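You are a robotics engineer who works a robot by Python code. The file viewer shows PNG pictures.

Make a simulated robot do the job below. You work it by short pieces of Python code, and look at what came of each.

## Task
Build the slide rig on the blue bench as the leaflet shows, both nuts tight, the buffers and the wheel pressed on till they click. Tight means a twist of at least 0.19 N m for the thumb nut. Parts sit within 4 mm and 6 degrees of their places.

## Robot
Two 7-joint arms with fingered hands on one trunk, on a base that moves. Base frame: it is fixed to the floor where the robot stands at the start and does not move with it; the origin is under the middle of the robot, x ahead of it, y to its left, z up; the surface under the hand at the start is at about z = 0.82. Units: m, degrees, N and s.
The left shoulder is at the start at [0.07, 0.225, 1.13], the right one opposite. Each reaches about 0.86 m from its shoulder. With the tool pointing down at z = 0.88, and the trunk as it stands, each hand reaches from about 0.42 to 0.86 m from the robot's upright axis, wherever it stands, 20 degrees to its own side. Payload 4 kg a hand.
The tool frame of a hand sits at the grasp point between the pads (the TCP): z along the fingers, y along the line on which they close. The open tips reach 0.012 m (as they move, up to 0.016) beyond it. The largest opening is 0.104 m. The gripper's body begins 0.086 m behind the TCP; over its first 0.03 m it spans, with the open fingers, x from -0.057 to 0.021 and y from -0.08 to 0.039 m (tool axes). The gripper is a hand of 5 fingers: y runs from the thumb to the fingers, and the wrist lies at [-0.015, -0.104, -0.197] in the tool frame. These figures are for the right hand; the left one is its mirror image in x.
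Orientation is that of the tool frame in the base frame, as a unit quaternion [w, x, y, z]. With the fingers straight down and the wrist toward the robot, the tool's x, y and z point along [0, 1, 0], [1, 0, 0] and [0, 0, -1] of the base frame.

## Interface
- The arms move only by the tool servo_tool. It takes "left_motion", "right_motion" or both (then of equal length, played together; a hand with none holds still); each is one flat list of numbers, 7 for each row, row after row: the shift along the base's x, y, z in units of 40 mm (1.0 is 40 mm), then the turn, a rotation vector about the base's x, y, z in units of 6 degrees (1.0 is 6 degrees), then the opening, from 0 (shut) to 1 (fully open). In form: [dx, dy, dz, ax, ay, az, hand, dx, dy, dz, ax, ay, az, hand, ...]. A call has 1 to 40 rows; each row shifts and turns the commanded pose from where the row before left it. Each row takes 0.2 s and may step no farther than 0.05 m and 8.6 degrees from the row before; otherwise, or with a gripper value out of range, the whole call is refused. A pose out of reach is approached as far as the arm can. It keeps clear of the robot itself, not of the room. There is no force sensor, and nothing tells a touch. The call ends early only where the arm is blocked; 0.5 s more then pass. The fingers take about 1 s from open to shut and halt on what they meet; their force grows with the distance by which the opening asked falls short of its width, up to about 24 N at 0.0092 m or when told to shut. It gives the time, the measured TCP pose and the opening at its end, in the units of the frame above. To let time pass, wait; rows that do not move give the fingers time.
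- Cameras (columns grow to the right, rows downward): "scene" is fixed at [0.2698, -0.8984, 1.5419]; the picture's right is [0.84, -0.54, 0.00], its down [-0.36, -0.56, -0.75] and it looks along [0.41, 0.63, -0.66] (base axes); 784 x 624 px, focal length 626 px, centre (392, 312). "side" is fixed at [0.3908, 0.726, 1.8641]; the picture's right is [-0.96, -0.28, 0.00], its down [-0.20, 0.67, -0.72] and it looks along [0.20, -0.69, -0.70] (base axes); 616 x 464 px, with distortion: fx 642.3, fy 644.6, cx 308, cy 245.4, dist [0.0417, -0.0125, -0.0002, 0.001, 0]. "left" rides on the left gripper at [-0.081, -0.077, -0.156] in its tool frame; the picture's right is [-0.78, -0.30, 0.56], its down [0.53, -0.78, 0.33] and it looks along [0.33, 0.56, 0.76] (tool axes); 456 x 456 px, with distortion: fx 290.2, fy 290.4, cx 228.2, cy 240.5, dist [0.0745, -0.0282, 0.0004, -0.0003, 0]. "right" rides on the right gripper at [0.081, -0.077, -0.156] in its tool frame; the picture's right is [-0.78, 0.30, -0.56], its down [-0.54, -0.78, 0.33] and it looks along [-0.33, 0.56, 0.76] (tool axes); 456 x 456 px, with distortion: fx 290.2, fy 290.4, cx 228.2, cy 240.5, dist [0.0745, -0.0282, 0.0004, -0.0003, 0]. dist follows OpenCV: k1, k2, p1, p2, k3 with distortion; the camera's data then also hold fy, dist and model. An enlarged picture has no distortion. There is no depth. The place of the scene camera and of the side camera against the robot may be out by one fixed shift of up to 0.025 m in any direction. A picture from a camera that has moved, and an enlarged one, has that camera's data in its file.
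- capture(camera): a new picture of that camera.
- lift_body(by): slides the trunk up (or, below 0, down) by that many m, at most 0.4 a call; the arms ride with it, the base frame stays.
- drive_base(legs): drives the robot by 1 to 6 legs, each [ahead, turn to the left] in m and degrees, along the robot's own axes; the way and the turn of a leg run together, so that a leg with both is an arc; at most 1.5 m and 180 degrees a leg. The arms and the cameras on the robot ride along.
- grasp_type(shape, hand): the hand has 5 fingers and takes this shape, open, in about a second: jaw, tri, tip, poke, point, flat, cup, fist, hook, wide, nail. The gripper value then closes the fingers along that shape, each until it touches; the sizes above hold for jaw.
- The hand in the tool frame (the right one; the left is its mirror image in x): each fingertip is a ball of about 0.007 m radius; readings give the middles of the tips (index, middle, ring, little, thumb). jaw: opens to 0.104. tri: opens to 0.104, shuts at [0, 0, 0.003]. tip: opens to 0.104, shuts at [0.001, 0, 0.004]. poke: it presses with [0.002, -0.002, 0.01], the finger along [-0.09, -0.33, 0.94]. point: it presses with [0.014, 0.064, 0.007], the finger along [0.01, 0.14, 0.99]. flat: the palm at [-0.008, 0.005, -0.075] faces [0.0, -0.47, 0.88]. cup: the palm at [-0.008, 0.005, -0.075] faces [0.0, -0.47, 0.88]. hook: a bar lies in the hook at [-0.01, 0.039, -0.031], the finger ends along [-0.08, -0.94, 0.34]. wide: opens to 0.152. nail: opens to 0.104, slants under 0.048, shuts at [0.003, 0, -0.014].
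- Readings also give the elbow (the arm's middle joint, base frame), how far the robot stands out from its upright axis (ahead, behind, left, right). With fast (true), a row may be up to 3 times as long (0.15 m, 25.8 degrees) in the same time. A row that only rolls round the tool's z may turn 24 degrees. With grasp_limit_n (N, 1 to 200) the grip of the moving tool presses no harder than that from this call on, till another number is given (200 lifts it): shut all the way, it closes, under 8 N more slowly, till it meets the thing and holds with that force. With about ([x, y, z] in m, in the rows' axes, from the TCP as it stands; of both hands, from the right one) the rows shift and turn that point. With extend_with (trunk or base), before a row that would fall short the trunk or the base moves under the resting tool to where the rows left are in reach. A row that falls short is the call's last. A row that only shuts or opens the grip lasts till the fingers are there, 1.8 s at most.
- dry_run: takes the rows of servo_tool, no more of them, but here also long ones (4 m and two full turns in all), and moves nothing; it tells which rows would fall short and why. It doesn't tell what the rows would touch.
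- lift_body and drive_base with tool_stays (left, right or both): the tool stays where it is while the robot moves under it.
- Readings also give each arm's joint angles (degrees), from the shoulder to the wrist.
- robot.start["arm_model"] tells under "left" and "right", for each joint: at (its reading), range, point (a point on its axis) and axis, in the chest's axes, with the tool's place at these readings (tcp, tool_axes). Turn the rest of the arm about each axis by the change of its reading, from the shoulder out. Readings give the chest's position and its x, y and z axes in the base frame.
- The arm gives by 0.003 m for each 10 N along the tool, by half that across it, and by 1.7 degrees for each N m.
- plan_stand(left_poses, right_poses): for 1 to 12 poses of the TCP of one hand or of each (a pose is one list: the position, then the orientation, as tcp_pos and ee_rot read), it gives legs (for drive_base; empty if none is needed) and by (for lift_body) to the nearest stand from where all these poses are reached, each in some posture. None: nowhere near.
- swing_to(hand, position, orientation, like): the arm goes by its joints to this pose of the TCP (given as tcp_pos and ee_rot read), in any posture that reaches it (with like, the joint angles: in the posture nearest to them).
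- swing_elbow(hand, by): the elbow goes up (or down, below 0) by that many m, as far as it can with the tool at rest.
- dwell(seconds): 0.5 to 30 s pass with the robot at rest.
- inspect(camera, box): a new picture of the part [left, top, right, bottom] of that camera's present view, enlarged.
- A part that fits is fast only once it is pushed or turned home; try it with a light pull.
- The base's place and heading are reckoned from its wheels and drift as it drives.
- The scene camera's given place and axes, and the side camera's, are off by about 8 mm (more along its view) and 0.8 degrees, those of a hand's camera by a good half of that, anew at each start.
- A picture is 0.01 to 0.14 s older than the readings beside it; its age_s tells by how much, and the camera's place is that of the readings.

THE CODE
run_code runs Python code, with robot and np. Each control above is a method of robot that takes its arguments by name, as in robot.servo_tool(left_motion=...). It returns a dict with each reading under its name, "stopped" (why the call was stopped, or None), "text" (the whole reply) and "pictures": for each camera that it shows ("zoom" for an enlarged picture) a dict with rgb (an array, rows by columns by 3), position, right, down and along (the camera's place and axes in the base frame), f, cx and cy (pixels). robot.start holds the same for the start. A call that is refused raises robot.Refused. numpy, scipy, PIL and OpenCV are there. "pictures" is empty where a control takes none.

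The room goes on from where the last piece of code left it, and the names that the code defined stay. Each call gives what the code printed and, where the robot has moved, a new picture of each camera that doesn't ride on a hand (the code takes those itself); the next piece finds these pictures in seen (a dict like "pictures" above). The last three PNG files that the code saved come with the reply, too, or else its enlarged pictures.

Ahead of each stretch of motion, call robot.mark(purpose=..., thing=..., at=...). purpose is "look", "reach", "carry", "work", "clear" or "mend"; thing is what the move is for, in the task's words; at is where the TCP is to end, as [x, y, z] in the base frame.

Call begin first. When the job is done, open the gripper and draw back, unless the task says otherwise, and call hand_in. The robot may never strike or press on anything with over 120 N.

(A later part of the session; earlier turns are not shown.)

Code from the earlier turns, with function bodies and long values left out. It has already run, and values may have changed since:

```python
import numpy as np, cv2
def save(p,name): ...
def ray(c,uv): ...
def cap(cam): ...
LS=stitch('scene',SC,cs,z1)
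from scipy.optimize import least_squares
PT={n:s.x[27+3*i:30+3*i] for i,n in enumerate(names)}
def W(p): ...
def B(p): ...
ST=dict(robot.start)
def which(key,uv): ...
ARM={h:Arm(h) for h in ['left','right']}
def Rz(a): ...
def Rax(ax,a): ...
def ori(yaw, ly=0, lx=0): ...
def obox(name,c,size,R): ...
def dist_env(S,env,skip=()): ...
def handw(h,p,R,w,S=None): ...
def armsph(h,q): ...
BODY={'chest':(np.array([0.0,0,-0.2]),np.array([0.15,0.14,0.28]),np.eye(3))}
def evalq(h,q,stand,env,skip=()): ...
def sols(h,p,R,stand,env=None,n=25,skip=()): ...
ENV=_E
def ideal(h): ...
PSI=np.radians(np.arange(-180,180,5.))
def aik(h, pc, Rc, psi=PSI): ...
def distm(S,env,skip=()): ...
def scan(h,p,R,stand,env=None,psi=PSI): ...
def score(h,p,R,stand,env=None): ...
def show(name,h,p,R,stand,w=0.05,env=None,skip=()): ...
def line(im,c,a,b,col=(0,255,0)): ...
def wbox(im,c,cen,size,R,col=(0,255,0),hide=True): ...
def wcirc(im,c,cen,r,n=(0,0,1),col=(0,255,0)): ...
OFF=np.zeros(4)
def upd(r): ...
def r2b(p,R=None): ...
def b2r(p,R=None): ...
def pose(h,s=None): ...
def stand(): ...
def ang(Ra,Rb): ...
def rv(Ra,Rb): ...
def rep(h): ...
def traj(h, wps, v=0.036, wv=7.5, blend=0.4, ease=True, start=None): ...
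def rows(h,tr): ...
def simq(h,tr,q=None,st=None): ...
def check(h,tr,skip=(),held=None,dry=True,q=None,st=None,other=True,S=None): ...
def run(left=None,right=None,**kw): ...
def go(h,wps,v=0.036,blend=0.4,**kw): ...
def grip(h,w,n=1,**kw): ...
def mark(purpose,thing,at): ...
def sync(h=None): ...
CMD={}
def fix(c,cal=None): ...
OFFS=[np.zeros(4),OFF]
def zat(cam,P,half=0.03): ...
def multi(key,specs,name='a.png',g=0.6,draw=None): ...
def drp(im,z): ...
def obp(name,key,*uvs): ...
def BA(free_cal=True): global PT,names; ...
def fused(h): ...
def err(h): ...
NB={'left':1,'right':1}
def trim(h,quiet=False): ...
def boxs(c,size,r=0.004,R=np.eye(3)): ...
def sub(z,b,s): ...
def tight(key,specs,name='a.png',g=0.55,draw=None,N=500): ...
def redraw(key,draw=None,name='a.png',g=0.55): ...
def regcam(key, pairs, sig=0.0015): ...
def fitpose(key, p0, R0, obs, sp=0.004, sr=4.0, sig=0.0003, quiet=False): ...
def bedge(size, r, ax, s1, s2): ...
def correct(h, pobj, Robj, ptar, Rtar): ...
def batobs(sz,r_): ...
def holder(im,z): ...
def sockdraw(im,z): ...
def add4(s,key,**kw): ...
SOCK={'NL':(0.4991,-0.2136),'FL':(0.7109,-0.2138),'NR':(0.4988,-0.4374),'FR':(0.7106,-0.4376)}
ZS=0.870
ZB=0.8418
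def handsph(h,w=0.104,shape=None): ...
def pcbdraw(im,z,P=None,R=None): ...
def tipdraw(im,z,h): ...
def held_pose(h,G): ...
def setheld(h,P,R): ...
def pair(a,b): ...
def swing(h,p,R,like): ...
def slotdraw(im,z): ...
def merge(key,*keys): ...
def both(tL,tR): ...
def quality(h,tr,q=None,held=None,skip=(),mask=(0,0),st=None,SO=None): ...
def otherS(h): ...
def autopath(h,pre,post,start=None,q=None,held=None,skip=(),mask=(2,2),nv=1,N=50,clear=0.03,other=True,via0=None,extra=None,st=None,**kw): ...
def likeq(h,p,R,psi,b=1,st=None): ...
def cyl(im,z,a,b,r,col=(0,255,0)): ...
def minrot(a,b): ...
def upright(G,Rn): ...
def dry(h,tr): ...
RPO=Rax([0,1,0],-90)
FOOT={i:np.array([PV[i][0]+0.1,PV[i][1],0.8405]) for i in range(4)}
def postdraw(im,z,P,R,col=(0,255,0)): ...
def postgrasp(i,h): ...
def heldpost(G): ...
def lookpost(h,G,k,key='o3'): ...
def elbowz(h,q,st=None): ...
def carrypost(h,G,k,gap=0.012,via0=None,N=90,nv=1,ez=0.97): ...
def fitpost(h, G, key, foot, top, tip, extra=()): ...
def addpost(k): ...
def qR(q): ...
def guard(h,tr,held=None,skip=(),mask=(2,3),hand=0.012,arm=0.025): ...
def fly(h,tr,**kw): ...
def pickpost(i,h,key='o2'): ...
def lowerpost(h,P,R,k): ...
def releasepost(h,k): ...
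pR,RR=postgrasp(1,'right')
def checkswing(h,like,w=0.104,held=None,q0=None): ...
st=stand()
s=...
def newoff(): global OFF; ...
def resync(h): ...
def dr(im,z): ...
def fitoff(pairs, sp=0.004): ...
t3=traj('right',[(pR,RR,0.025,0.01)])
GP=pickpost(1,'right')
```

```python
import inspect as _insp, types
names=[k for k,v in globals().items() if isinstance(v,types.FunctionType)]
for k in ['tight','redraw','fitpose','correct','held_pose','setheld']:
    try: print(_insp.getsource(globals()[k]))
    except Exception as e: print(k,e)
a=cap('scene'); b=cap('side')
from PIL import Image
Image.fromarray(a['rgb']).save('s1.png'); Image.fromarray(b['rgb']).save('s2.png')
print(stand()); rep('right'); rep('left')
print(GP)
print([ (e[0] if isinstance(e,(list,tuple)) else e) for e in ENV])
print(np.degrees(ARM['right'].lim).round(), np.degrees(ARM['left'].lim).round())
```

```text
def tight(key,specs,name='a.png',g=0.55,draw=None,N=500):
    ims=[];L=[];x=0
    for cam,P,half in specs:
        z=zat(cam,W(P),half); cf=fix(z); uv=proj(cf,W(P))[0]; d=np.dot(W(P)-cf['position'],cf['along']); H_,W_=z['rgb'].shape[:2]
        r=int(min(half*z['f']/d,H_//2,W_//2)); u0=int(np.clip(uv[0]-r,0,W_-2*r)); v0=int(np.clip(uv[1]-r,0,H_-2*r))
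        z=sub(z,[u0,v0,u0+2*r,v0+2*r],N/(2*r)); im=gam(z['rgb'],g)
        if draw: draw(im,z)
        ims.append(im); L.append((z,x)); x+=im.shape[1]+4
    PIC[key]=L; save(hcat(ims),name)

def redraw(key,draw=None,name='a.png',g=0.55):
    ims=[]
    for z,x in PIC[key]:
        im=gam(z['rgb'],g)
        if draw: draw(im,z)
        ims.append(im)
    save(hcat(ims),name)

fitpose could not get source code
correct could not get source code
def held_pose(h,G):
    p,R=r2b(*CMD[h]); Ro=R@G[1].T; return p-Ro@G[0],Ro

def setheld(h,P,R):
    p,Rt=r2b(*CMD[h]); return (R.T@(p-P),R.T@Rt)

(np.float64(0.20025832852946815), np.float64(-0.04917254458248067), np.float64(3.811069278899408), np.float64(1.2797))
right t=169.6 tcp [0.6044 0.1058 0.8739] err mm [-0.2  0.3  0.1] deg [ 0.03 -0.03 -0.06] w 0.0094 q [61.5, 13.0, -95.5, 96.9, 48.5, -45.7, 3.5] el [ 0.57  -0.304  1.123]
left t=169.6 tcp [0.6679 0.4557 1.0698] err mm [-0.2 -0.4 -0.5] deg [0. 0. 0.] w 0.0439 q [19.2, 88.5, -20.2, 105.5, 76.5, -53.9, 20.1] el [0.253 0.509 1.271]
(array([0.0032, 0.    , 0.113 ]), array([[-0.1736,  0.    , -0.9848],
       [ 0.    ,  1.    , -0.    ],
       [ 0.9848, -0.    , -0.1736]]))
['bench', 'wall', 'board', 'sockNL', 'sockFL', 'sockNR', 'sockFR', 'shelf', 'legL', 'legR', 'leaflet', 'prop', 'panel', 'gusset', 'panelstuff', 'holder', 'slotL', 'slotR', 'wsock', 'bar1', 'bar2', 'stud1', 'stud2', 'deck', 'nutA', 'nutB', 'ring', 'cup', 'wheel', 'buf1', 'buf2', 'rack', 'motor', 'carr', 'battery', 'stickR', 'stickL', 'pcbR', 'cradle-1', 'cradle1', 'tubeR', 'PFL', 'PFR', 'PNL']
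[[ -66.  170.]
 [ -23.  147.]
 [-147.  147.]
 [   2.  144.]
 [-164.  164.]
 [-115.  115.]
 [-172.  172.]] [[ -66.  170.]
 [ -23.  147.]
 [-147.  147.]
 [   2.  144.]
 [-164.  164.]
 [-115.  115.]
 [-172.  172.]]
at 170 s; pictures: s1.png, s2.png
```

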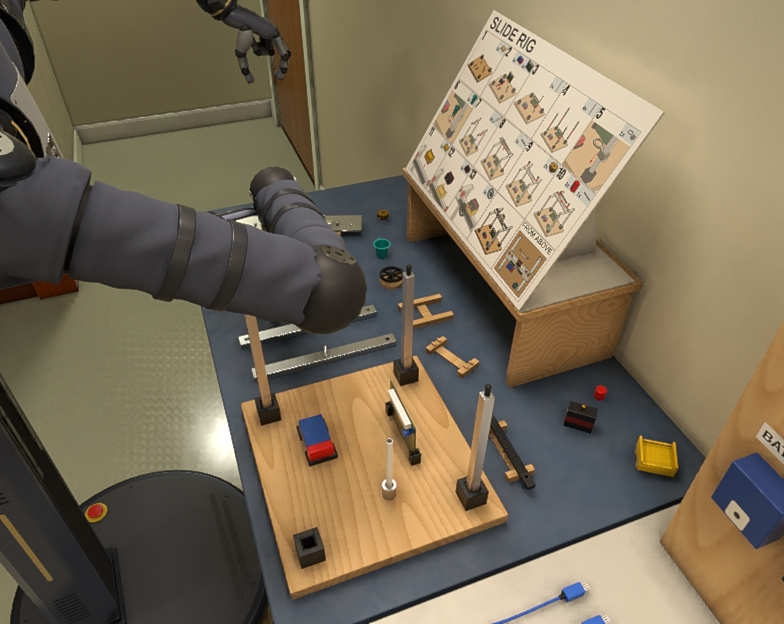

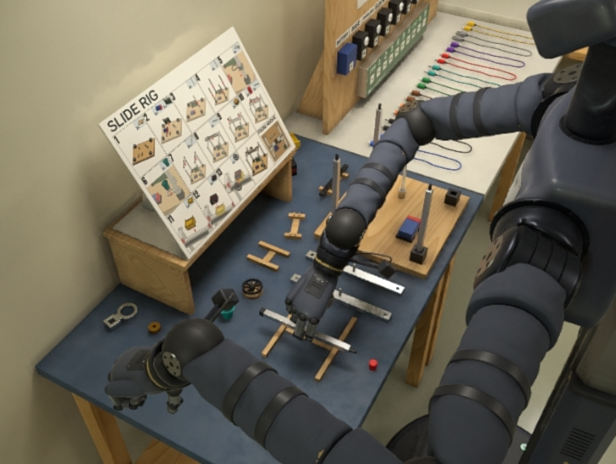

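```python
h='right';G=GP;k='NR'
np.set_printoptions(linewidth=200,suppress=True)
for yaw in [0]:
    Rt=upright(G,ori(yaw,-80)); pt=np.r_[SOCK[k],ZS]+Rt@G[1].T@G[0]
    print(Rt.round(2),pt.round(3))
    for dz in [0.045,-0.028]:
        s=scan(h,pt+[0,0,dz],Rt,stand())
        print({kk:np.shape(v) for kk,v in s.items()})
        for i in range(len(s['psi'])):
            for b in range(s['q'].shape[1]):
                if s['m'][i,b]>8: print(dz,s['psi'][i].round(0),b,np.degrees(s['q'][i,b]).round(),s['m'][i,b].round(),s['el'][i].round(2))
```

```text
[[ 0.    1.    0.  ]
 [ 0.17  0.    0.98]
 [ 0.98  0.   -0.17]] [ 0.499 -0.441  0.983]
{'q': (72, 4, 7), 'm': (72, 4), 'db': (72,), 'de': (72,), 'nm': (72,), 'el': (72, 3), 'psi': (72,)}
0.045 -180.0 0 [143.  70. 129.  98.  53.  87.  90.] 18.0 [ 0.38 -0.58  1.35]
0.045 -180.0 1 [ 143.   70.  129.   98. -127.  -87.  -90.] 18.0 [ 0.38 -0.58  1.35]
0.045 -180.0 2 [-37. 110. -51.  98.  53.  87.  90.] 28.0 [ 0.38 -0.58  1.35]
0.045 -180.0 3 [ -37.  110.  -51.   98. -127.  -87.  -90.] 28.0 [ 0.38 -0.58  1.35]
0.045 -175.0 0 [135.  67. 133.  98.  57.  90.  88.] 14.0 [ 0.4  -0.57  1.35]
0.045 -175.0 1 [ 135.   67.  133.   98. -123.  -90.  -92.] 14.0 [ 0.4  -0.57  1.35]
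0.045 -175.0 2 [-45. 113. -47.  98.  57.  90.  88.] 21.0 [ 0.4  -0.57  1.35]
0.045 -175.0 3 [ -45.  113.  -47.   98. -123.  -90.  -92.] 21.0 [ 0.4  -0.57  1.35]
0.045 -170.0 0 [129.  65. 135.  98.  60.  93.  86.] 12.0 [ 0.41 -0.57  1.35]
0.045 -170.0 1 [ 129.   65.  135.   98. -120.  -93.  -94.] 12.0 [ 0.41 -0.57  1.35]
0.045 -170.0 2 [-51. 115. -45.  98.  60.  93.  86.] 15.0 [ 0.41 -0.57  1.35]
0.045 -170.0 3 [ -51.  115.  -45.   98. -120.  -93.  -94.] 15.0 [ 0.41 -0.57  1.35]
0.045 -165.0 0 [123.  62. 137.  98.  63.  97.  84.] 10.0 [ 0.43 -0.56  1.35]
0.045 -165.0 1 [ 123.   62.  137.   98. -117.  -97.  -96.] 10.0 [ 0.43 -0.56  1.35]
0.045 -165.0 2 [-57. 118. -43.  98.  63.  97.  84.] 9.0 [ 0.43 -0.56  1.35]
0.045 -165.0 3 [ -57.  118.  -43.   98. -117.  -97.  -96.] 9.0 [ 0.43 -0.56  1.35]
0.045 -160.0 0 [118.  59. 138.  98.  66. 100.  82.] 9.0 [ 0.45 -0.55  1.34]
0.045 -160.0 1 [ 118.   59.  138.   98. -114. -100.  -98.] 9.0 [ 0.45 -0.55  1.34]
0.045 -155.0 0 [113.  57. 138.  98.  68. 104.  81.] 9.0 [ 0.47 -0.54  1.33]
0.045 -155.0 1 [ 113.   57.  138.   98. -112. -104.  -99.] 9.0 [ 0.47 -0.54  1.33]
0.045 30.0 1 [ -19.   19.   62.   98.  111. -104.    7.] 11.0 [ 0.2  -0.4   0.99]
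0.045 35.0 1 [ -22.   21.   60.   98.  114. -100.    6.] 15.0 [ 0.19 -0.41  1.  ]
0.045 40.0 1 [-25.  23.  58.  98. 117. -97.   4.] 18.0 [ 0.18 -0.42  1.01]
0.045 45.0 1 [-29.  25.  56.  98. 120. -93.   2.] 22.0 [ 0.16 -0.43  1.02]
0.045 50.0 1 [-32.  27.  54.  98. 123. -90.  -0.] 25.0 [ 0.15 -0.44  1.03]
0.045 55.0 1 [-35.  29.  52.  98. 126. -87.  -2.] 28.0 [ 0.14 -0.45  1.04]
0.045 60.0 1 [-39.  31.  50.  98. 130. -84.  -5.] 27.0 [ 0.14 -0.46  1.06]
0.045 65.0 1 [-42.  34.  48.  98. 133. -81.  -7.] 24.0 [ 0.13 -0.48  1.07]
0.045 70.0 1 [-45.  36.  47.  98. 137. -78. -10.] 21.0 [ 0.13 -0.49  1.09]
0.045 75.0 1 [-49.  39.  46.  98. 141. -76. -13.] 17.0 [ 0.12 -0.5   1.11]
0.045 80.0 0 [-52.  41.  44.  98. -35.  73. 164.] 8.0 [ 0.12 -0.51  1.12]
0.045 80.0 1 [-52.  41.  44.  98. 145. -73. -16.] 14.0 [ 0.12 -0.51  1.12]
0.045 80.0 2 [ 128.  139. -136.   98.  -35.   73.  164.] 8.0 [ 0.12 -0.51  1.12]
0.045 80.0 3 [ 128.  139. -136.   98.  145.  -73.  -16.] 8.0 [ 0.12 -0.51  1.12]
0.045 85.0 0 [-56.  44.  43.  98. -31.  71. 160.] 10.0 [ 0.12 -0.52  1.14]
0.045 85.0 1 [-56.  44.  43.  98. 149. -71. -20.] 10.0 [ 0.12 -0.52  1.14]
0.045 85.0 2 [ 124.  136. -137.   98.  -31.   71.  160.] 10.0 [ 0.12 -0.52  1.14]
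0.045 85.0 3 [ 124.  136. -137.   98.  149.  -71.  -20.] 10.0 [ 0.12 -0.52  1.14]
0.045 90.0 2 [ 121.  133. -137.   98.  -27.   69.  157.] 10.0 [ 0.12 -0.53  1.16]
0.045 90.0 3 [ 121.  133. -137.   98.  153.  -69.  -23.] 10.0 [ 0.12 -0.53  1.16]
0.045 95.0 2 [ 117.  131. -138.   98.  -22.   68.  153.] 9.0 [ 0.13 -0.54  1.17]
0.045 100.0 2 [ 113.  128. -138.   98.  -17.   66.  149.] 9.0 [ 0.13 -0.55  1.19]
0.045 105.0 2 [ 109.  125. -139.   98.  -13.   65.  145.] 8.0 [ 0.14 -0.56  1.21]
0.045 110.0 2 [ 105.  122. -138.   98.   -8.   65.  140.] 9.0 [ 0.15 -0.56  1.22]
0.045 115.0 2 [ 100.  120. -138.   98.   -3.   64.  136.] 9.0 [ 0.16 -0.57  1.24]
0.045 120.0 2 [  95.  117. -136.   98.    2.   64.  132.] 11.0 [ 0.17 -0.58  1.25]
0.045 125.0 2 [  89.  114. -134.   98.    7.   65.  128.] 13.0 [ 0.18 -0.58  1.27]
0.045 130.0 2 [  82.  112. -131.   98.   12.   65.  123.] 16.0 [ 0.2  -0.59  1.28]
0.045 135.0 2 [  74.  109. -127.   98.   17.   66.  119.] 20.0 [ 0.21 -0.59  1.29]
0.045 140.0 2 [  64.  107. -121.   98.   22.   67.  115.] 26.0 [ 0.23 -0.59  1.31]
0.045 145.0 2 [  53.  106. -114.   98.   26.   69.  111.] 33.0 [ 0.24 -0.6   1.32]
0.045 145.0 3 [  53.  106. -114.   98. -154.  -69.  -69.] 10.0 [ 0.24 -0.6   1.32]
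0.045 150.0 2 [  39.  104. -104.   98.   31.   71.  108.] 43.0 [ 0.26 -0.6   1.33]
0.045 150.0 3 [  39.  104. -104.   98. -149.  -71.  -72.] 15.0 [ 0.26 -0.6   1.33]
0.045 155.0 2 [ 24. 104. -93.  98.  35.  73. 104.] 42.0 [ 0.28 -0.6   1.33]
0.045 155.0 3 [  24.  104.  -93.   98. -145.  -73.  -76.] 19.0 [ 0.28 -0.6   1.33]
0.045 160.0 2 [  9. 104. -82.  98.  39.  75. 101.] 40.0 [ 0.3  -0.59  1.34]
0.045 160.0 3 [   9.  104.  -82.   98. -141.  -75.  -79.] 23.0 [ 0.3  -0.59  1.34]
0.045 165.0 2 [ -5. 105. -71.  98.  43.  78.  98.] 37.0 [ 0.32 -0.59  1.35]
0.045 165.0 3 [  -5.  105.  -71.   98. -137.  -78.  -82.] 27.0 [ 0.32 -0.59  1.35]
0.045 170.0 2 [-18. 106. -63.  98.  46.  81.  95.] 34.0 [ 0.34 -0.59  1.35]
0.045 170.0 3 [ -18.  106.  -63.   98. -134.  -81.  -85.] 30.0 [ 0.34 -0.59  1.35]
0.045 175.0 0 [152.  72. 124.  98.  50.  84.  93.] 18.0 [ 0.36 -0.58  1.35]
0.045 175.0 1 [ 152.   72.  124.   98. -130.  -84.  -87.] 18.0 [ 0.36 -0.58  1.35]
0.045 175.0 2 [-28. 108. -56.  98.  50.  84.  93.] 31.0 [ 0.36 -0.58  1.35]
0.045 175.0 3 [ -28.  108.  -56.   98. -130.  -84.  -87.] 31.0 [ 0.36 -0.58  1.35]
{'q': (72, 4, 7), 'm': (72, 4), 'db': (72,), 'de': (72,), 'nm': (72,), 'el': (72, 3), 'psi': (72,)}
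-0.028 30.0 1 [ -17.   17.   59.   87.  105. -105.   -6.] 10.0 [ 0.21 -0.39  0.98]
-0.028 35.0 1 [ -20.   19.   56.   87.  109. -102.   -7.] 13.0 [ 0.2  -0.4   0.99]
-0.028 40.0 1 [-23.  21.  53.  87. 112. -99.  -8.] 16.0 [ 0.19 -0.41  1.  ]
-0.028 45.0 1 [-26.  23.  51.  87. 115. -95.  -9.] 20.0 [ 0.18 -0.42  1.  ]
-0.028 50.0 1 [-28.  25.  48.  87. 119. -92. -11.] 23.0 [ 0.17 -0.43  1.02]
-0.028 55.0 1 [-31.  27.  46.  87. 122. -89. -13.] 26.0 [ 0.16 -0.44  1.03]
-0.028 60.0 1 [-34.  29.  43.  87. 126. -86. -15.] 29.0 [ 0.15 -0.45  1.04]
-0.028 65.0 0 [-36.  32.  41.  87. -50.  83. 163.] 9.0 [ 0.15 -0.46  1.05]
-0.028 65.0 1 [-36.  32.  41.  87. 130. -83. -17.] 30.0 [ 0.15 -0.46  1.05]
-0.028 70.0 0 [-39.  35.  38.  87. -47.  81. 161.] 11.0 [ 0.14 -0.48  1.06]
-0.028 70.0 1 [-39.  35.  38.  87. 133. -81. -19.] 27.0 [ 0.14 -0.48  1.06]
-0.028 75.0 0 [-41.  37.  36.  87. -43.  78. 158.] 14.0 [ 0.14 -0.49  1.08]
-0.028 75.0 1 [-41.  37.  36.  87. 137. -78. -22.] 25.0 [ 0.14 -0.49  1.08]
-0.028 80.0 0 [-44.  40.  34.  87. -38.  76. 155.] 17.0 [ 0.14 -0.5   1.09]
-0.028 80.0 1 [-44.  40.  34.  87. 142. -76. -25.] 22.0 [ 0.14 -0.5   1.09]
-0.028 85.0 0 [-46.  43.  32.  87. -34.  74. 152.] 20.0 [ 0.14 -0.51  1.1 ]
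-0.028 85.0 1 [-46.  43.  32.  87. 146. -74. -28.] 18.0 [ 0.14 -0.51  1.1 ]
-0.028 90.0 0 [-49.  46.  30.  87. -30.  72. 149.] 17.0 [ 0.14 -0.52  1.12]
-0.028 90.0 1 [-49.  46.  30.  87. 150. -72. -31.] 14.0 [ 0.14 -0.52  1.12]
-0.028 95.0 0 [-51.  49.  28.  87. -25.  70. 146.] 15.0 [ 0.15 -0.53  1.13]
-0.028 95.0 1 [-51.  49.  28.  87. 155. -70. -34.] 9.0 [ 0.15 -0.53  1.13]
-0.028 100.0 0 [-53.  52.  26.  87. -20.  69. 142.] 13.0 [ 0.15 -0.54  1.15]
-0.028 105.0 0 [-56.  55.  24.  87. -16.  68. 139.] 10.0 [ 0.16 -0.55  1.16]
-0.028 160.0 2 [ 16.  92. -91.  87.  38.  76.  99.] 39.0 [ 0.31 -0.6   1.27]
-0.028 160.0 3 [  16.   92.  -91.   87. -142.  -76.  -81.] 22.0 [ 0.31 -0.6   1.27]
-0.028 165.0 2 [-47.  94. -31.  87.  42.  78.  96.] 19.0 [ 0.33 -0.6   1.27]
-0.028 165.0 3 [ -47.   94.  -31.   87. -138.  -78.  -84.] 19.0 [ 0.33 -0.6   1.27]
at 170 s; pictures: none, as the robot has not moved
```

```python
def swingq(h,q0,q1,w,held=None,st=None,n=25,env=None,skip=()):
    st=stand() if st is None else st; env=ENV if env is None else env
    c=np.array([st[0],st[1],st[3]]); Rs=Rz(st[2]); H=handsph(h,w) if held is None else np.r_[handsph(h,w),held]
    SH=[];SA=[];pp=[];RR=[]
    for a in np.linspace(0,1,n):
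        q=q0*(1-a)+q1*a; t,R,_,_=ARM[h].fk(q); p=c+Rs@t; R=Rs@R; pp.append(p);RR.append(R)
        SH.append(np.c_[p+H[:,:3]@R.T,H[:,3]]); SA.append(armsph(h,q))
    SA=np.array(SA); A=SA.reshape(-1,4); A=np.c_[c+A[:,:3]@Rs.T,A[:,3]]; SH=np.concatenate(SH); pp=np.array(pp)
    d1=distm(SH,env,skip)[0].min(); d2=distm(A,env,skip)[0].min(); d3=distm(SA[:,3:].reshape(-1,4),BODY)[0].min()
    Sl=np.c_[(SH[:,:3]-c)@Rs,SH[:,3]]; d4=distm(Sl,BODY)[0].min()
    u=pp[-1]-pp[0]; t=np.clip((pp-pp[0])@u/(u@u+1e-9),0,1); dev=np.linalg.norm(pp-pp[0]-t[:,None]*u,axis=1).max()
    return dict(hand=d1,arm=d2,body=d3,hb=d4,dev=dev,sink=min(pp[0,2],pp[-1,2])-pp[:,2].min(),L=np.linalg.norm(np.diff(pp,axis=0),axis=1).sum(),pp=pp,RR=RR)
h='right'; p,R=r2b(*CMD[h]); HP=heldpost(GP)
Rt=upright(GP,ori(0,-80)); pt=np.r_[SOCK['NR'],ZS]+Rt@GP[1].T@GP[0]
res=[]
for p1,R1 in [([0.6,0.08,1.12],ori(90,10)),([0.58,0.05,1.18],ori(80,0)),([0.6,0.0,1.2],ori(70,-10)),([0.6,-0.1,1.2],ori(60,-10)),([0.6,0.06,1.15],ori(75,0))]:
    tr=traj(h,[(p+[0,0,0.035],R),(p1,R1)]); r=quality(h,tr,None,HP,(),(2,0))
    if r is None: print('none'); continue
    q0=r['Q'][-1]; print(p1,{k:round(float(v),3) for k,v in r.items() if k!='Q'},np.degrees(q0).round())
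    for dz in [0.06,0.12,0.18]:
        s=scan(h,pt+[0,0,dz],Rt,stand())
        for psi in [45,55,65]:
            i=np.argmin(abs(s['psi']-psi)); q1=s['q'][i,1]; x=swingq(h,q0,q1,0.01,HP)
            print('   ',dz,psi,s['m'][i,1].round(),{k:round(float(v)*1000) for k,v in x.items() if k not in('pp','RR')})
```

```text
[0.6, 0.08, 1.12] {'m': 30.684, 'mend': 30.684, 'hand': 0.084, 'arm': 0.049, 'body': 0.118, 'other': 1.0, 'travel': 112.629, 'jump': 4.19, 'n': 10.0} [ 85.  17. -78. 113.  75. -66.   8.]
    0.06 45 22.0 {'hand': 9, 'arm': 61, 'body': 120, 'hb': 118, 'dev': 96, 'sink': 4, 'L': 635}
    0.06 55 29.0 {'hand': 6, 'arm': 65, 'body': 125, 'hb': 118, 'dev': 84, 'sink': 9, 'L': 616}
    0.06 65 23.0 {'hand': -7, 'arm': 66, 'body': 129, 'hb': 118, 'dev': 75, 'sink': 16, 'L': 599}
    0.12 45 24.0 {'hand': 37, 'arm': 82, 'body': 126, 'hb': 118, 'dev': 91, 'sink': 11, 'L': 628}
    0.12 55 27.0 {'hand': 31, 'arm': 78, 'body': 129, 'hb': 118, 'dev': 79, 'sink': 21, 'L': 613}
    0.12 65 19.0 {'hand': 19, 'arm': 81, 'body': 132, 'hb': 118, 'dev': 72, 'sink': 31, 'L': 601}
    0.18 45 27.0 {'hand': 40, 'arm': 98, 'body': 132, 'hb': 118, 'dev': 89, 'sink': 0, 'L': 627}
    0.18 55 24.0 {'hand': 50, 'arm': 94, 'body': 134, 'hb': 118, 'dev': 79, 'sink': 0, 'L': 618}
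    0.18 65 15.0 {'hand': 44, 'arm': 90, 'body': 135, 'hb': 118, 'dev': 74, 'sink': 10, 'L': 611}
[0.58, 0.05, 1.18] {'m': 27.787, 'mend': 28.238, 'hand': 0.084, 'arm': 0.049, 'body': 0.118, 'other': 1.0, 'travel': 160.338, 'jump': 4.692, 'n': 12.0} [ 89.  21. -70. 116.  85. -73.  19.]
    0.06 45 22.0 {'hand': 34, 'arm': 68, 'body': 128, 'hb': 111, 'dev': 100, 'sink': 0, 'L': 607}
    0.06 55 29.0 {'hand': 25, 'arm': 66, 'body': 133, 'hb': 111, 'dev': 90, 'sink': 2, 'L': 589}
    0.06 65 23.0 {'hand': 19, 'arm': 67, 'body': 138, 'hb': 111, 'dev': 82, 'sink': 5, 'L': 573}
    0.12 45 24.0 {'hand': 46, 'arm': 94, 'body': 134, 'hb': 111, 'dev': 91, 'sink': 3, 'L': 590}
    0.12 55 27.0 {'hand': 57, 'arm': 87, 'body': 138, 'hb': 111, 'dev': 82, 'sink': 9, 'L': 576}
    0.12 65 19.0 {'hand': 47, 'arm': 85, 'body': 141, 'hb': 111, 'dev': 75, 'sink': 15, 'L': 564}
    0.18 45 27.0 {'hand': 57, 'arm': 113, 'body': 141, 'hb': 111, 'dev': 86, 'sink': 12, 'L': 580}
    0.18 55 24.0 {'hand': 61, 'arm': 107, 'body': 143, 'hb': 111, 'dev': 78, 'sink': 22, 'L': 571}
    0.18 65 15.0 {'hand': 71, 'arm': 100, 'body': 145, 'hb': 111, 'dev': 73, 'sink': 32, 'L': 564}
[0.6, 0.0, 1.2] {'m': 27.509, 'mend': 28.814, 'hand': 0.092, 'arm': 0.049, 'body': 0.118, 'other': 1.0, 'travel': 186.468, 'jump': 5.548, 'n': 12.0} [ 88.  31. -67. 115.  94. -73.  22.]
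    0.06 45 22.0 {'hand': 32, 'arm': 77, 'body': 143, 'hb': 147, 'dev': 85, 'sink': 0, 'L': 549}
    0.06 55 29.0 {'hand': 42, 'arm': 70, 'body': 150, 'hb': 147, 'dev': 77, 'sink': 0, 'L': 533}
    0.06 65 23.0 {'hand': 33, 'arm': 69, 'body': 156, 'hb': 147, 'dev': 71, 'sink': 2, 'L': 521}
    0.12 45 24.0 {'hand': 45, 'arm': 104, 'body': 150, 'hb': 147, 'dev': 75, 'sink': 0, 'L': 529}
    0.12 55 27.0 {'hand': 54, 'arm': 95, 'body': 155, 'hb': 147, 'dev': 68, 'sink': 3, 'L': 517}
    0.12 65 19.0 {'hand': 62, 'arm': 89, 'body': 159, 'hb': 147, 'dev': 63, 'sink': 8, 'L': 507}
    0.18 45 27.0 {'hand': 67, 'arm': 129, 'body': 158, 'hb': 147, 'dev': 70, 'sink': 6, 'L': 518}
    0.18 55 24.0 {'hand': 67, 'arm': 118, 'body': 161, 'hb': 147, 'dev': 63, 'sink': 13, 'L': 509}
    0.18 65 15.0 {'hand': 70, 'arm': 109, 'body': 163, 'hb': 147, 'dev': 60, 'sink': 21, 'L': 502}
[0.6, -0.1, 1.2] {'m': 17.588, 'mend': 18.639, 'hand': 0.084, 'arm': 0.049, 'body': 0.118, 'other': 1.0, 'travel': 222.665, 'jump': 5.823, 'n': 14.0} [ 88.  51. -64. 125.  98. -72.  24.]
    0.06 45 22.0 {'hand': 33, 'arm': 109, 'body': 144, 'hb': 133, 'dev': 65, 'sink': 0, 'L': 455}
    0.06 55 29.0 {'hand': 42, 'arm': 102, 'body': 157, 'hb': 133, 'dev': 58, 'sink': 0, 'L': 438}
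    0.06 65 23.0 {'hand': 54, 'arm': 97, 'body': 171, 'hb': 133, 'dev': 53, 'sink': 0, 'L': 428}
    0.12 45 24.0 {'hand': 59, 'arm': 140, 'body': 156, 'hb': 133, 'dev': 53, 'sink': 0, 'L': 431}
    0.12 55 27.0 {'hand': 62, 'arm': 131, 'body': 168, 'hb': 133, 'dev': 45, 'sink': 0, 'L': 418}
    0.12 65 19.0 {'hand': 70, 'arm': 123, 'body': 180, 'hb': 133, 'dev': 41, 'sink': 1, 'L': 409}
    0.18 45 27.0 {'hand': 85, 'arm': 161, 'body': 172, 'hb': 133, 'dev': 46, 'sink': 0, 'L': 417}
    0.18 55 24.0 {'hand': 82, 'arm': 157, 'body': 181, 'hb': 133, 'dev': 38, 'sink': 4, 'L': 407}
    0.18 65 15.0 {'hand': 85, 'arm': 148, 'body': 190, 'hb': 133, 'dev': 34, 'sink': 9, 'L': 400}
[0.6, 0.06, 1.15] {'m': 29.844, 'mend': 30.045, 'hand': 0.085, 'arm': 0.049, 'body': 0.118, 'other': 1.0, 'travel': 146.395, 'jump': 4.201, 'n': 11.0} [ 85.  20. -73. 114.  78. -72.  23.]
    0.06 45 22.0 {'hand': 18, 'arm': 64, 'body': 125, 'hb': 127, 'dev': 92, 'sink': 2, 'L': 605}
    0.06 55 29.0 {'hand': 13, 'arm': 63, 'body': 130, 'hb': 127, 'dev': 81, 'sink': 6, 'L': 587}
    0.06 65 23.0 {'hand': 2, 'arm': 68, 'body': 135, 'hb': 127, 'dev': 74, 'sink': 10, 'L': 573}
    0.12 45 24.0 {'hand': 47, 'arm': 86, 'body': 131, 'hb': 127, 'dev': 85, 'sink': 7, 'L': 595}
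    0.12 55 27.0 {'hand': 39, 'arm': 81, 'body': 134, 'hb': 127, 'dev': 76, 'sink': 15, 'L': 581}
    0.12 65 19.0 {'hand': 30, 'arm': 80, 'body': 138, 'hb': 127, 'dev': 69, 'sink': 24, 'L': 570}
    0.18 45 27.0 {'hand': 50, 'arm': 108, 'body': 138, 'hb': 127, 'dev': 82, 'sink': 6, 'L': 591}
    0.18 55 24.0 {'hand': 60, 'arm': 98, 'body': 140, 'hb': 127, 'dev': 74, 'sink': 18, 'L': 582}
    0.18 65 15.0 {'hand': 54, 'arm': 94, 'body': 141, 'hb': 127, 'dev': 71, 'sink': 30, 'L': 575}
at 170 s; pictures: none, as the robot has not moved
```

```python
h='right'; p,R=r2b(*CMD[h])
mark('carry','post',pt+[0,0,-0.028])
tr=traj(h,[(p+[0,0,0.035],R),([0.6,0.0,1.2],ori(70,-10))])
fly(h,tr,held=HP,mask=(2,0)); rep(h)
lk=likeq(h,pt+[0,0,0.12],Rt,55)
x=swingq(h,np.radians(ST[h+'_joint angles']),np.radians(lk),0.01,HP); print({k:round(float(v)*1000) for k,v in x.items() if k not in('pp','RR')})
assert x['hand']>0.04 and x['arm']>0.05
swing(h,pt+[0,0,0.12],Rt,lk)
tr=traj(h,[(pt+[0,0,0.045],Rt,None),(pt+[0,0,0.012],Rt,None,0.014)])
fly(h,tr,held=HP,mask=(0,4)); rep(h)
lookpost(h,GP,'NR')
```

```text
right t=172.5 tcp [ 0.6004 -0.0001  1.1998] err mm [ 0.4 -0.1 -0.2] deg [-0.14 -0.07  0.08] w 0.0094 q [89.1, 31.0, -66.8, 114.9, 95.2, -73.0, 22.2] el [ 0.588 -0.405  1.274]
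right reading-cmd [ 0.  -0.5 -0. ] [-0.14 -0.07  0.08]
right t=172.5 tcp [ 0.6004 -0.0001  1.1998] err mm [ 0.3  0.  -0.2] deg [-0.1  -0.06  0.06] w 0.0094 q [89.1, 31.0, -66.8, 114.9, 95.2, -73.0, 22.2] el [ 0.588 -0.405  1.274]
like [-39.  33.  60. 107. 132. -84.   8.] lim 27.0 el [ 0.14 -0.47  1.06]
{'hand': 54, 'arm': 94, 'body': 155, 'hb': 147, 'dev': 68, 'sink': 4, 'L': 516}
right t=177.8 tcp [ 0.4986 -0.4406  1.1029] err mm [-0.2 -0.  -0.1] deg [ 0.02  0.01 -0.14] w 0.0099 q [-47.2, 36.9, 58.2, 107.0, 138.1, -78.5, 2.8] el [ 0.119 -0.495  1.094]
right t=179.5 tcp [ 0.4986 -0.4405  0.9947] err mm [-0.2  0.1 -0.3] deg [ 0.13  0.03 -0.03] w 0.0100 q [-37.7, 31.1, 46.7, 94.4, 129.1, -84.0, -9.1] el [ 0.138 -0.463  1.047]
right reading-cmd [-0.3  0.3 -0.1] [ 0.13  0.03 -0.03]
right t=179.5 tcp [ 0.4986 -0.4405  0.9947] err mm [-0.2  0.  -0.3] deg [ 0.1   0.03 -0.02] w 0.0100 q [-37.7, 31.1, 46.7, 94.4, 129.1, -84.0, -9.1] el [ 0.138 -0.463  1.047]
at 179 s; pictures: scene, side, a.png
```

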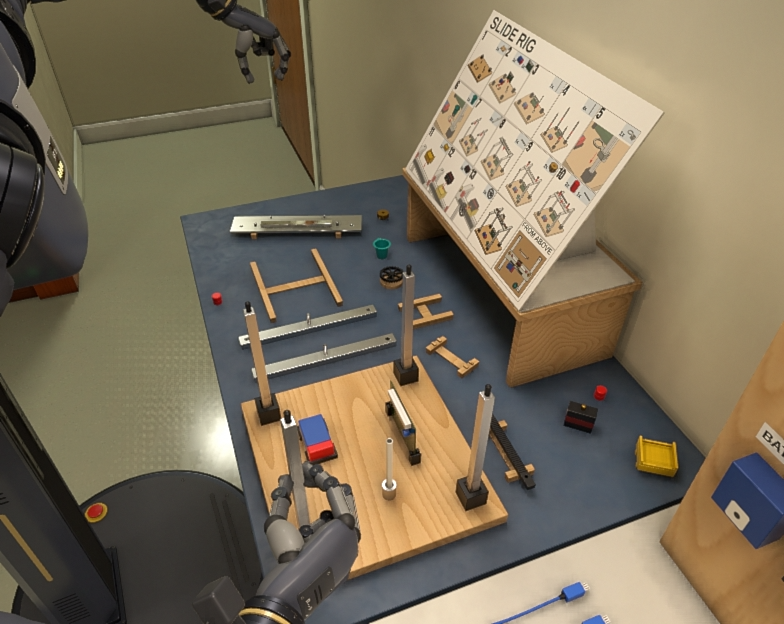

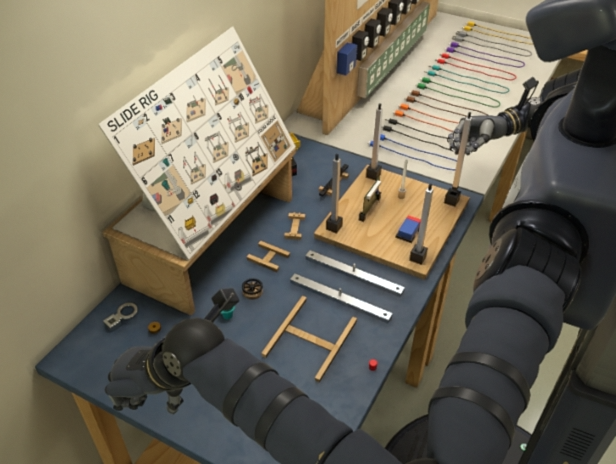

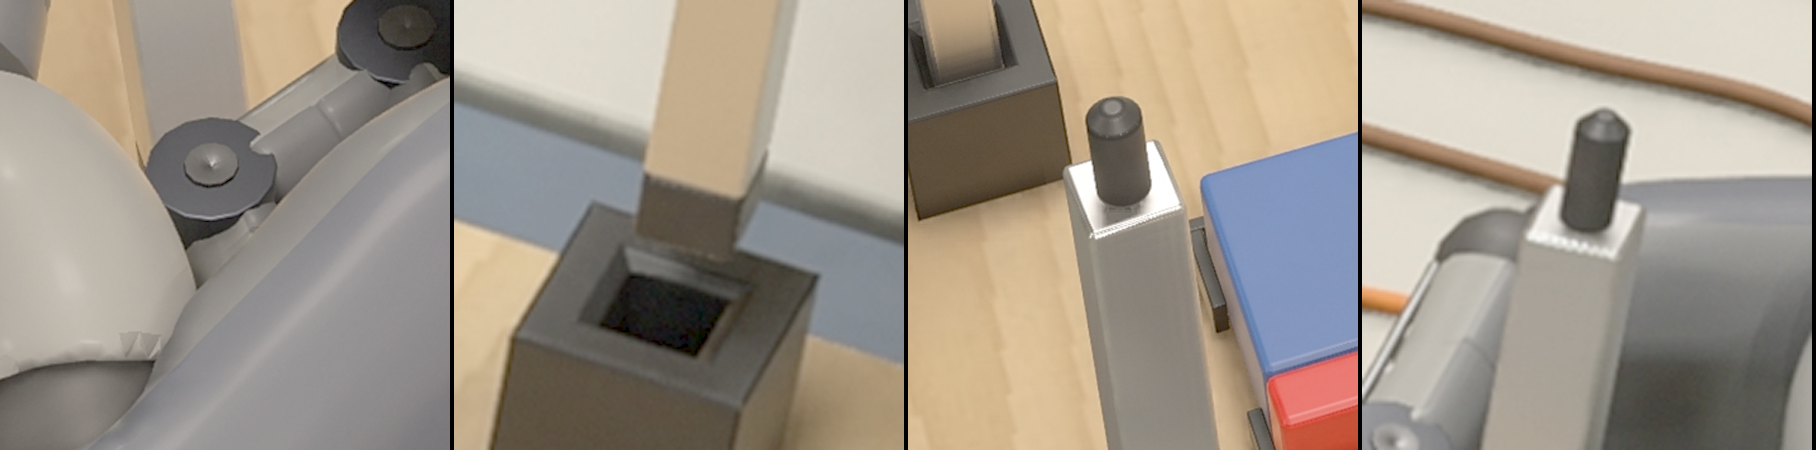

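```python
P_,R_=fitpost(h,GP,'o3',{'fl':[(637,241)],'nl':[(736,260)]},{'nl':[(1066,171),(1615,254)],'fl':[(1158,143),(1528,235)],'fr':[(1186,208)],'nr':[(1091,236),(1644,204)]},[(1114,106),(1603,115)])
print(P_,held_pose(h,GP)[0],SOCK['NR'])
def dr(im,z):
    postdraw(im,z,P_,R_); wbox(im,z,np.r_[SOCK['NR'],ZS],[0.0125,0.0125,0.0001],np.eye(3),(255,0,0))
tight('o5',[('scene',P_+R_@[0,0,0.06],0.03),('side',np.r_[SOCK['NR'],ZS+0.012],0.028),('scene',P_+R_@[0,0,0.2],0.028),('side',P_+R_@[0,0,0.2],0.028)],N=450,g=0.5,draw=dr)
```

```text
fit p [ 0.4963 -0.4356  0.8852] d mm [-2.4  1.7  3.2] d deg [-0.51  0.74  3.22] sd [0.2 0.4 0.1] [0.1 0.1 0.9] 
  res mm [ 0.5 -0.1  0.3 -0.4  0.1 -0.2 -0.1  0.1  0.1 -0.1 -0.2  0.3 -0.3 -0.1 -0.1  0.1  0.2 -0.3 -0.  -0.1 -0.1  0.3  0.2  0.2 -0.4 -0.  -0.   0.1 -0.  -0.   0.3 -0.   0.1]
[ 0.4963 -0.4356  0.8852] [ 0.4987 -0.4373  0.882 ] (0.4988, -0.4374)
at 179 s; pictures: a.png
```

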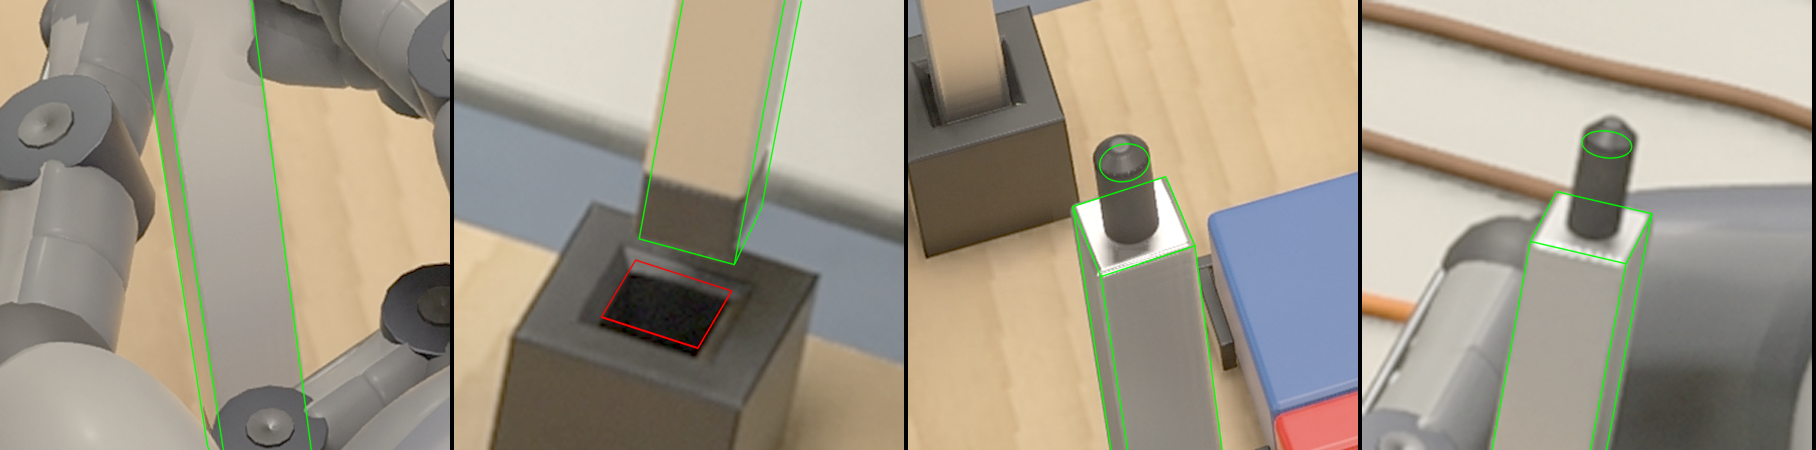

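```python
R_=Rz(-0.5)@R_
lowerpost(h,P_,R_,'NR'); rep(h)
```

```text
right t=182.0 tcp [ 0.5009 -0.4439  0.9524] err mm [ 1.4 -0.5  1.8] deg [-0.01  0.14  0.33] w 0.0100 q [-35.0, 29.0, 43.2, 87.8, 127.6, -83.9, -15.6] el [ 0.147 -0.451  1.036]
right reading-cmd (bench axes) [[1.4, -0.5, 1.8], [-0.2, 0.2, 2.4], [0.2, 0.3, 0.5]] mean [ 0.5 -0.   1.6]
[[0.0086, 0.0114, 0.0033], [-0.0081, 0.0112, 0.003], [-0.0238, -0.0046, -0.0653], [-0.0366, -0.0064, -0.0712], [0.0016, -0.0115, 0.0018]]
right t=182.0 tcp [ 0.5009 -0.4439  0.9524] err mm [ 1.4 -0.5  1.8] deg [-0.01  0.14  0.33] w 0.0100 q [-35.0, 29.0, 43.2, 87.8, 127.6, -83.9, -15.6] el [ 0.147 -0.451  1.036]
at 182 s; pictures: scene, side, a.png
```

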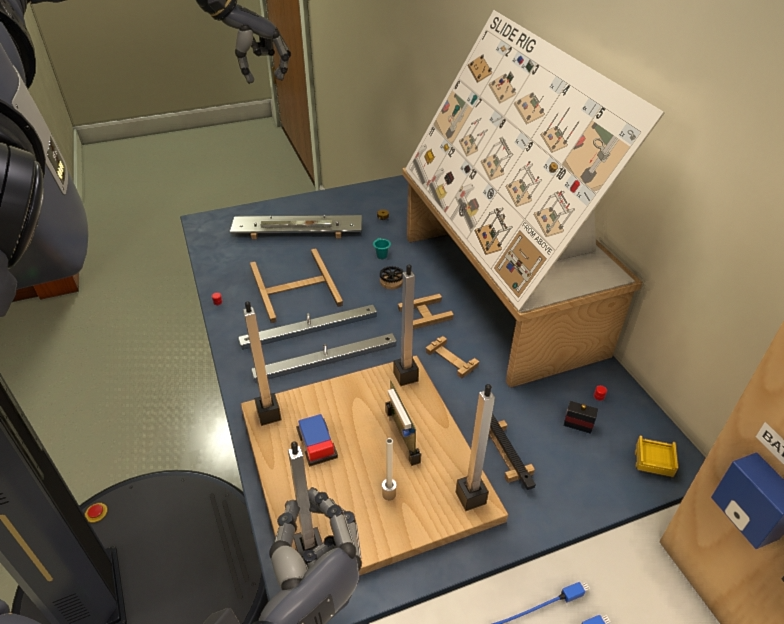

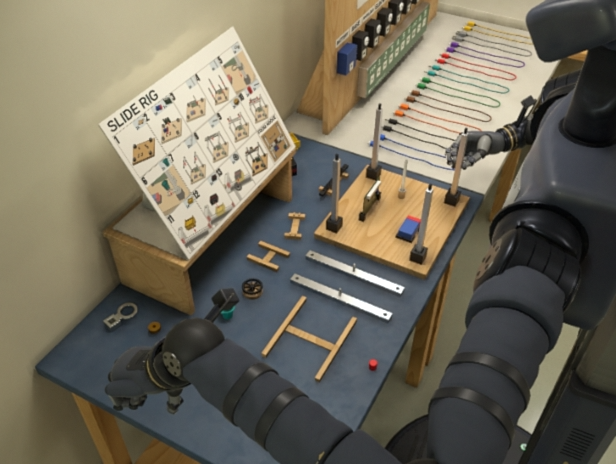

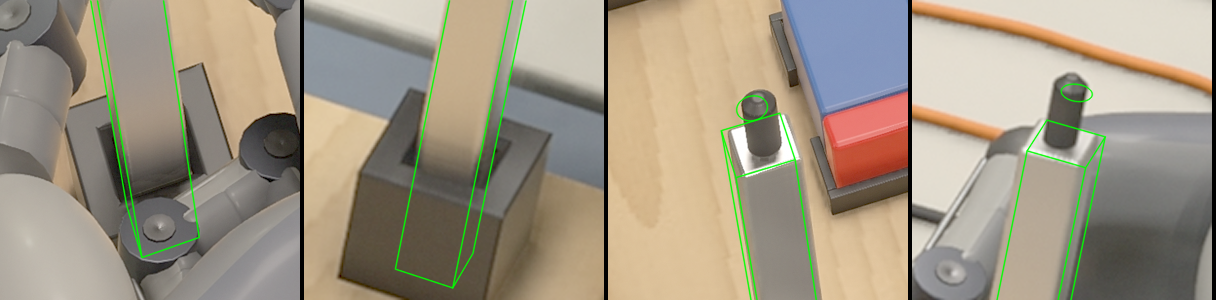

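```python
releasepost('right','NR'); rep('right')
def dr(im,z): postdraw(im,z,np.r_[SOCK['NR'],ZB],np.eye(3))
tight('o4',[('scene',np.r_[SOCK['NR'],1.04],0.03),('side',np.r_[SOCK['NR'],1.04],0.03),('side',[0.984,0.232,0.835],0.05),('scene',[0.794,0.116,0.84],0.035),('side',[0.794,0.116,0.84],0.035)],N=380,g=0.5,draw=dr)
print(type(LS),np.shape(LS))
save(np.array(LS),'leaf.png')
```

```text
right t=183.5 tcp [ 0.4996 -0.4428  0.9502] err mm [ 0.1  0.5 -0.4] deg [-0.07  0.07  0.27] w 0.0330 q [-35.0, 29.0, 43.2, 87.7, 127.5, -83.9, -15.6] el [ 0.147 -0.451  1.036]
right t=183.5 tcp [ 0.4996 -0.4428  0.9502] err mm [ 0.1  0.5 -0.4] deg [-0.07  0.07  0.27] w 0.0330 q [-35.0, 29.0, 43.2, 87.7, 127.5, -83.9, -15.6] el [ 0.147 -0.451  1.036]
<class 'numpy.ndarray'> (1500, 2000, 3)
at 184 s; pictures: scene, side, a.png, leaf.png
```

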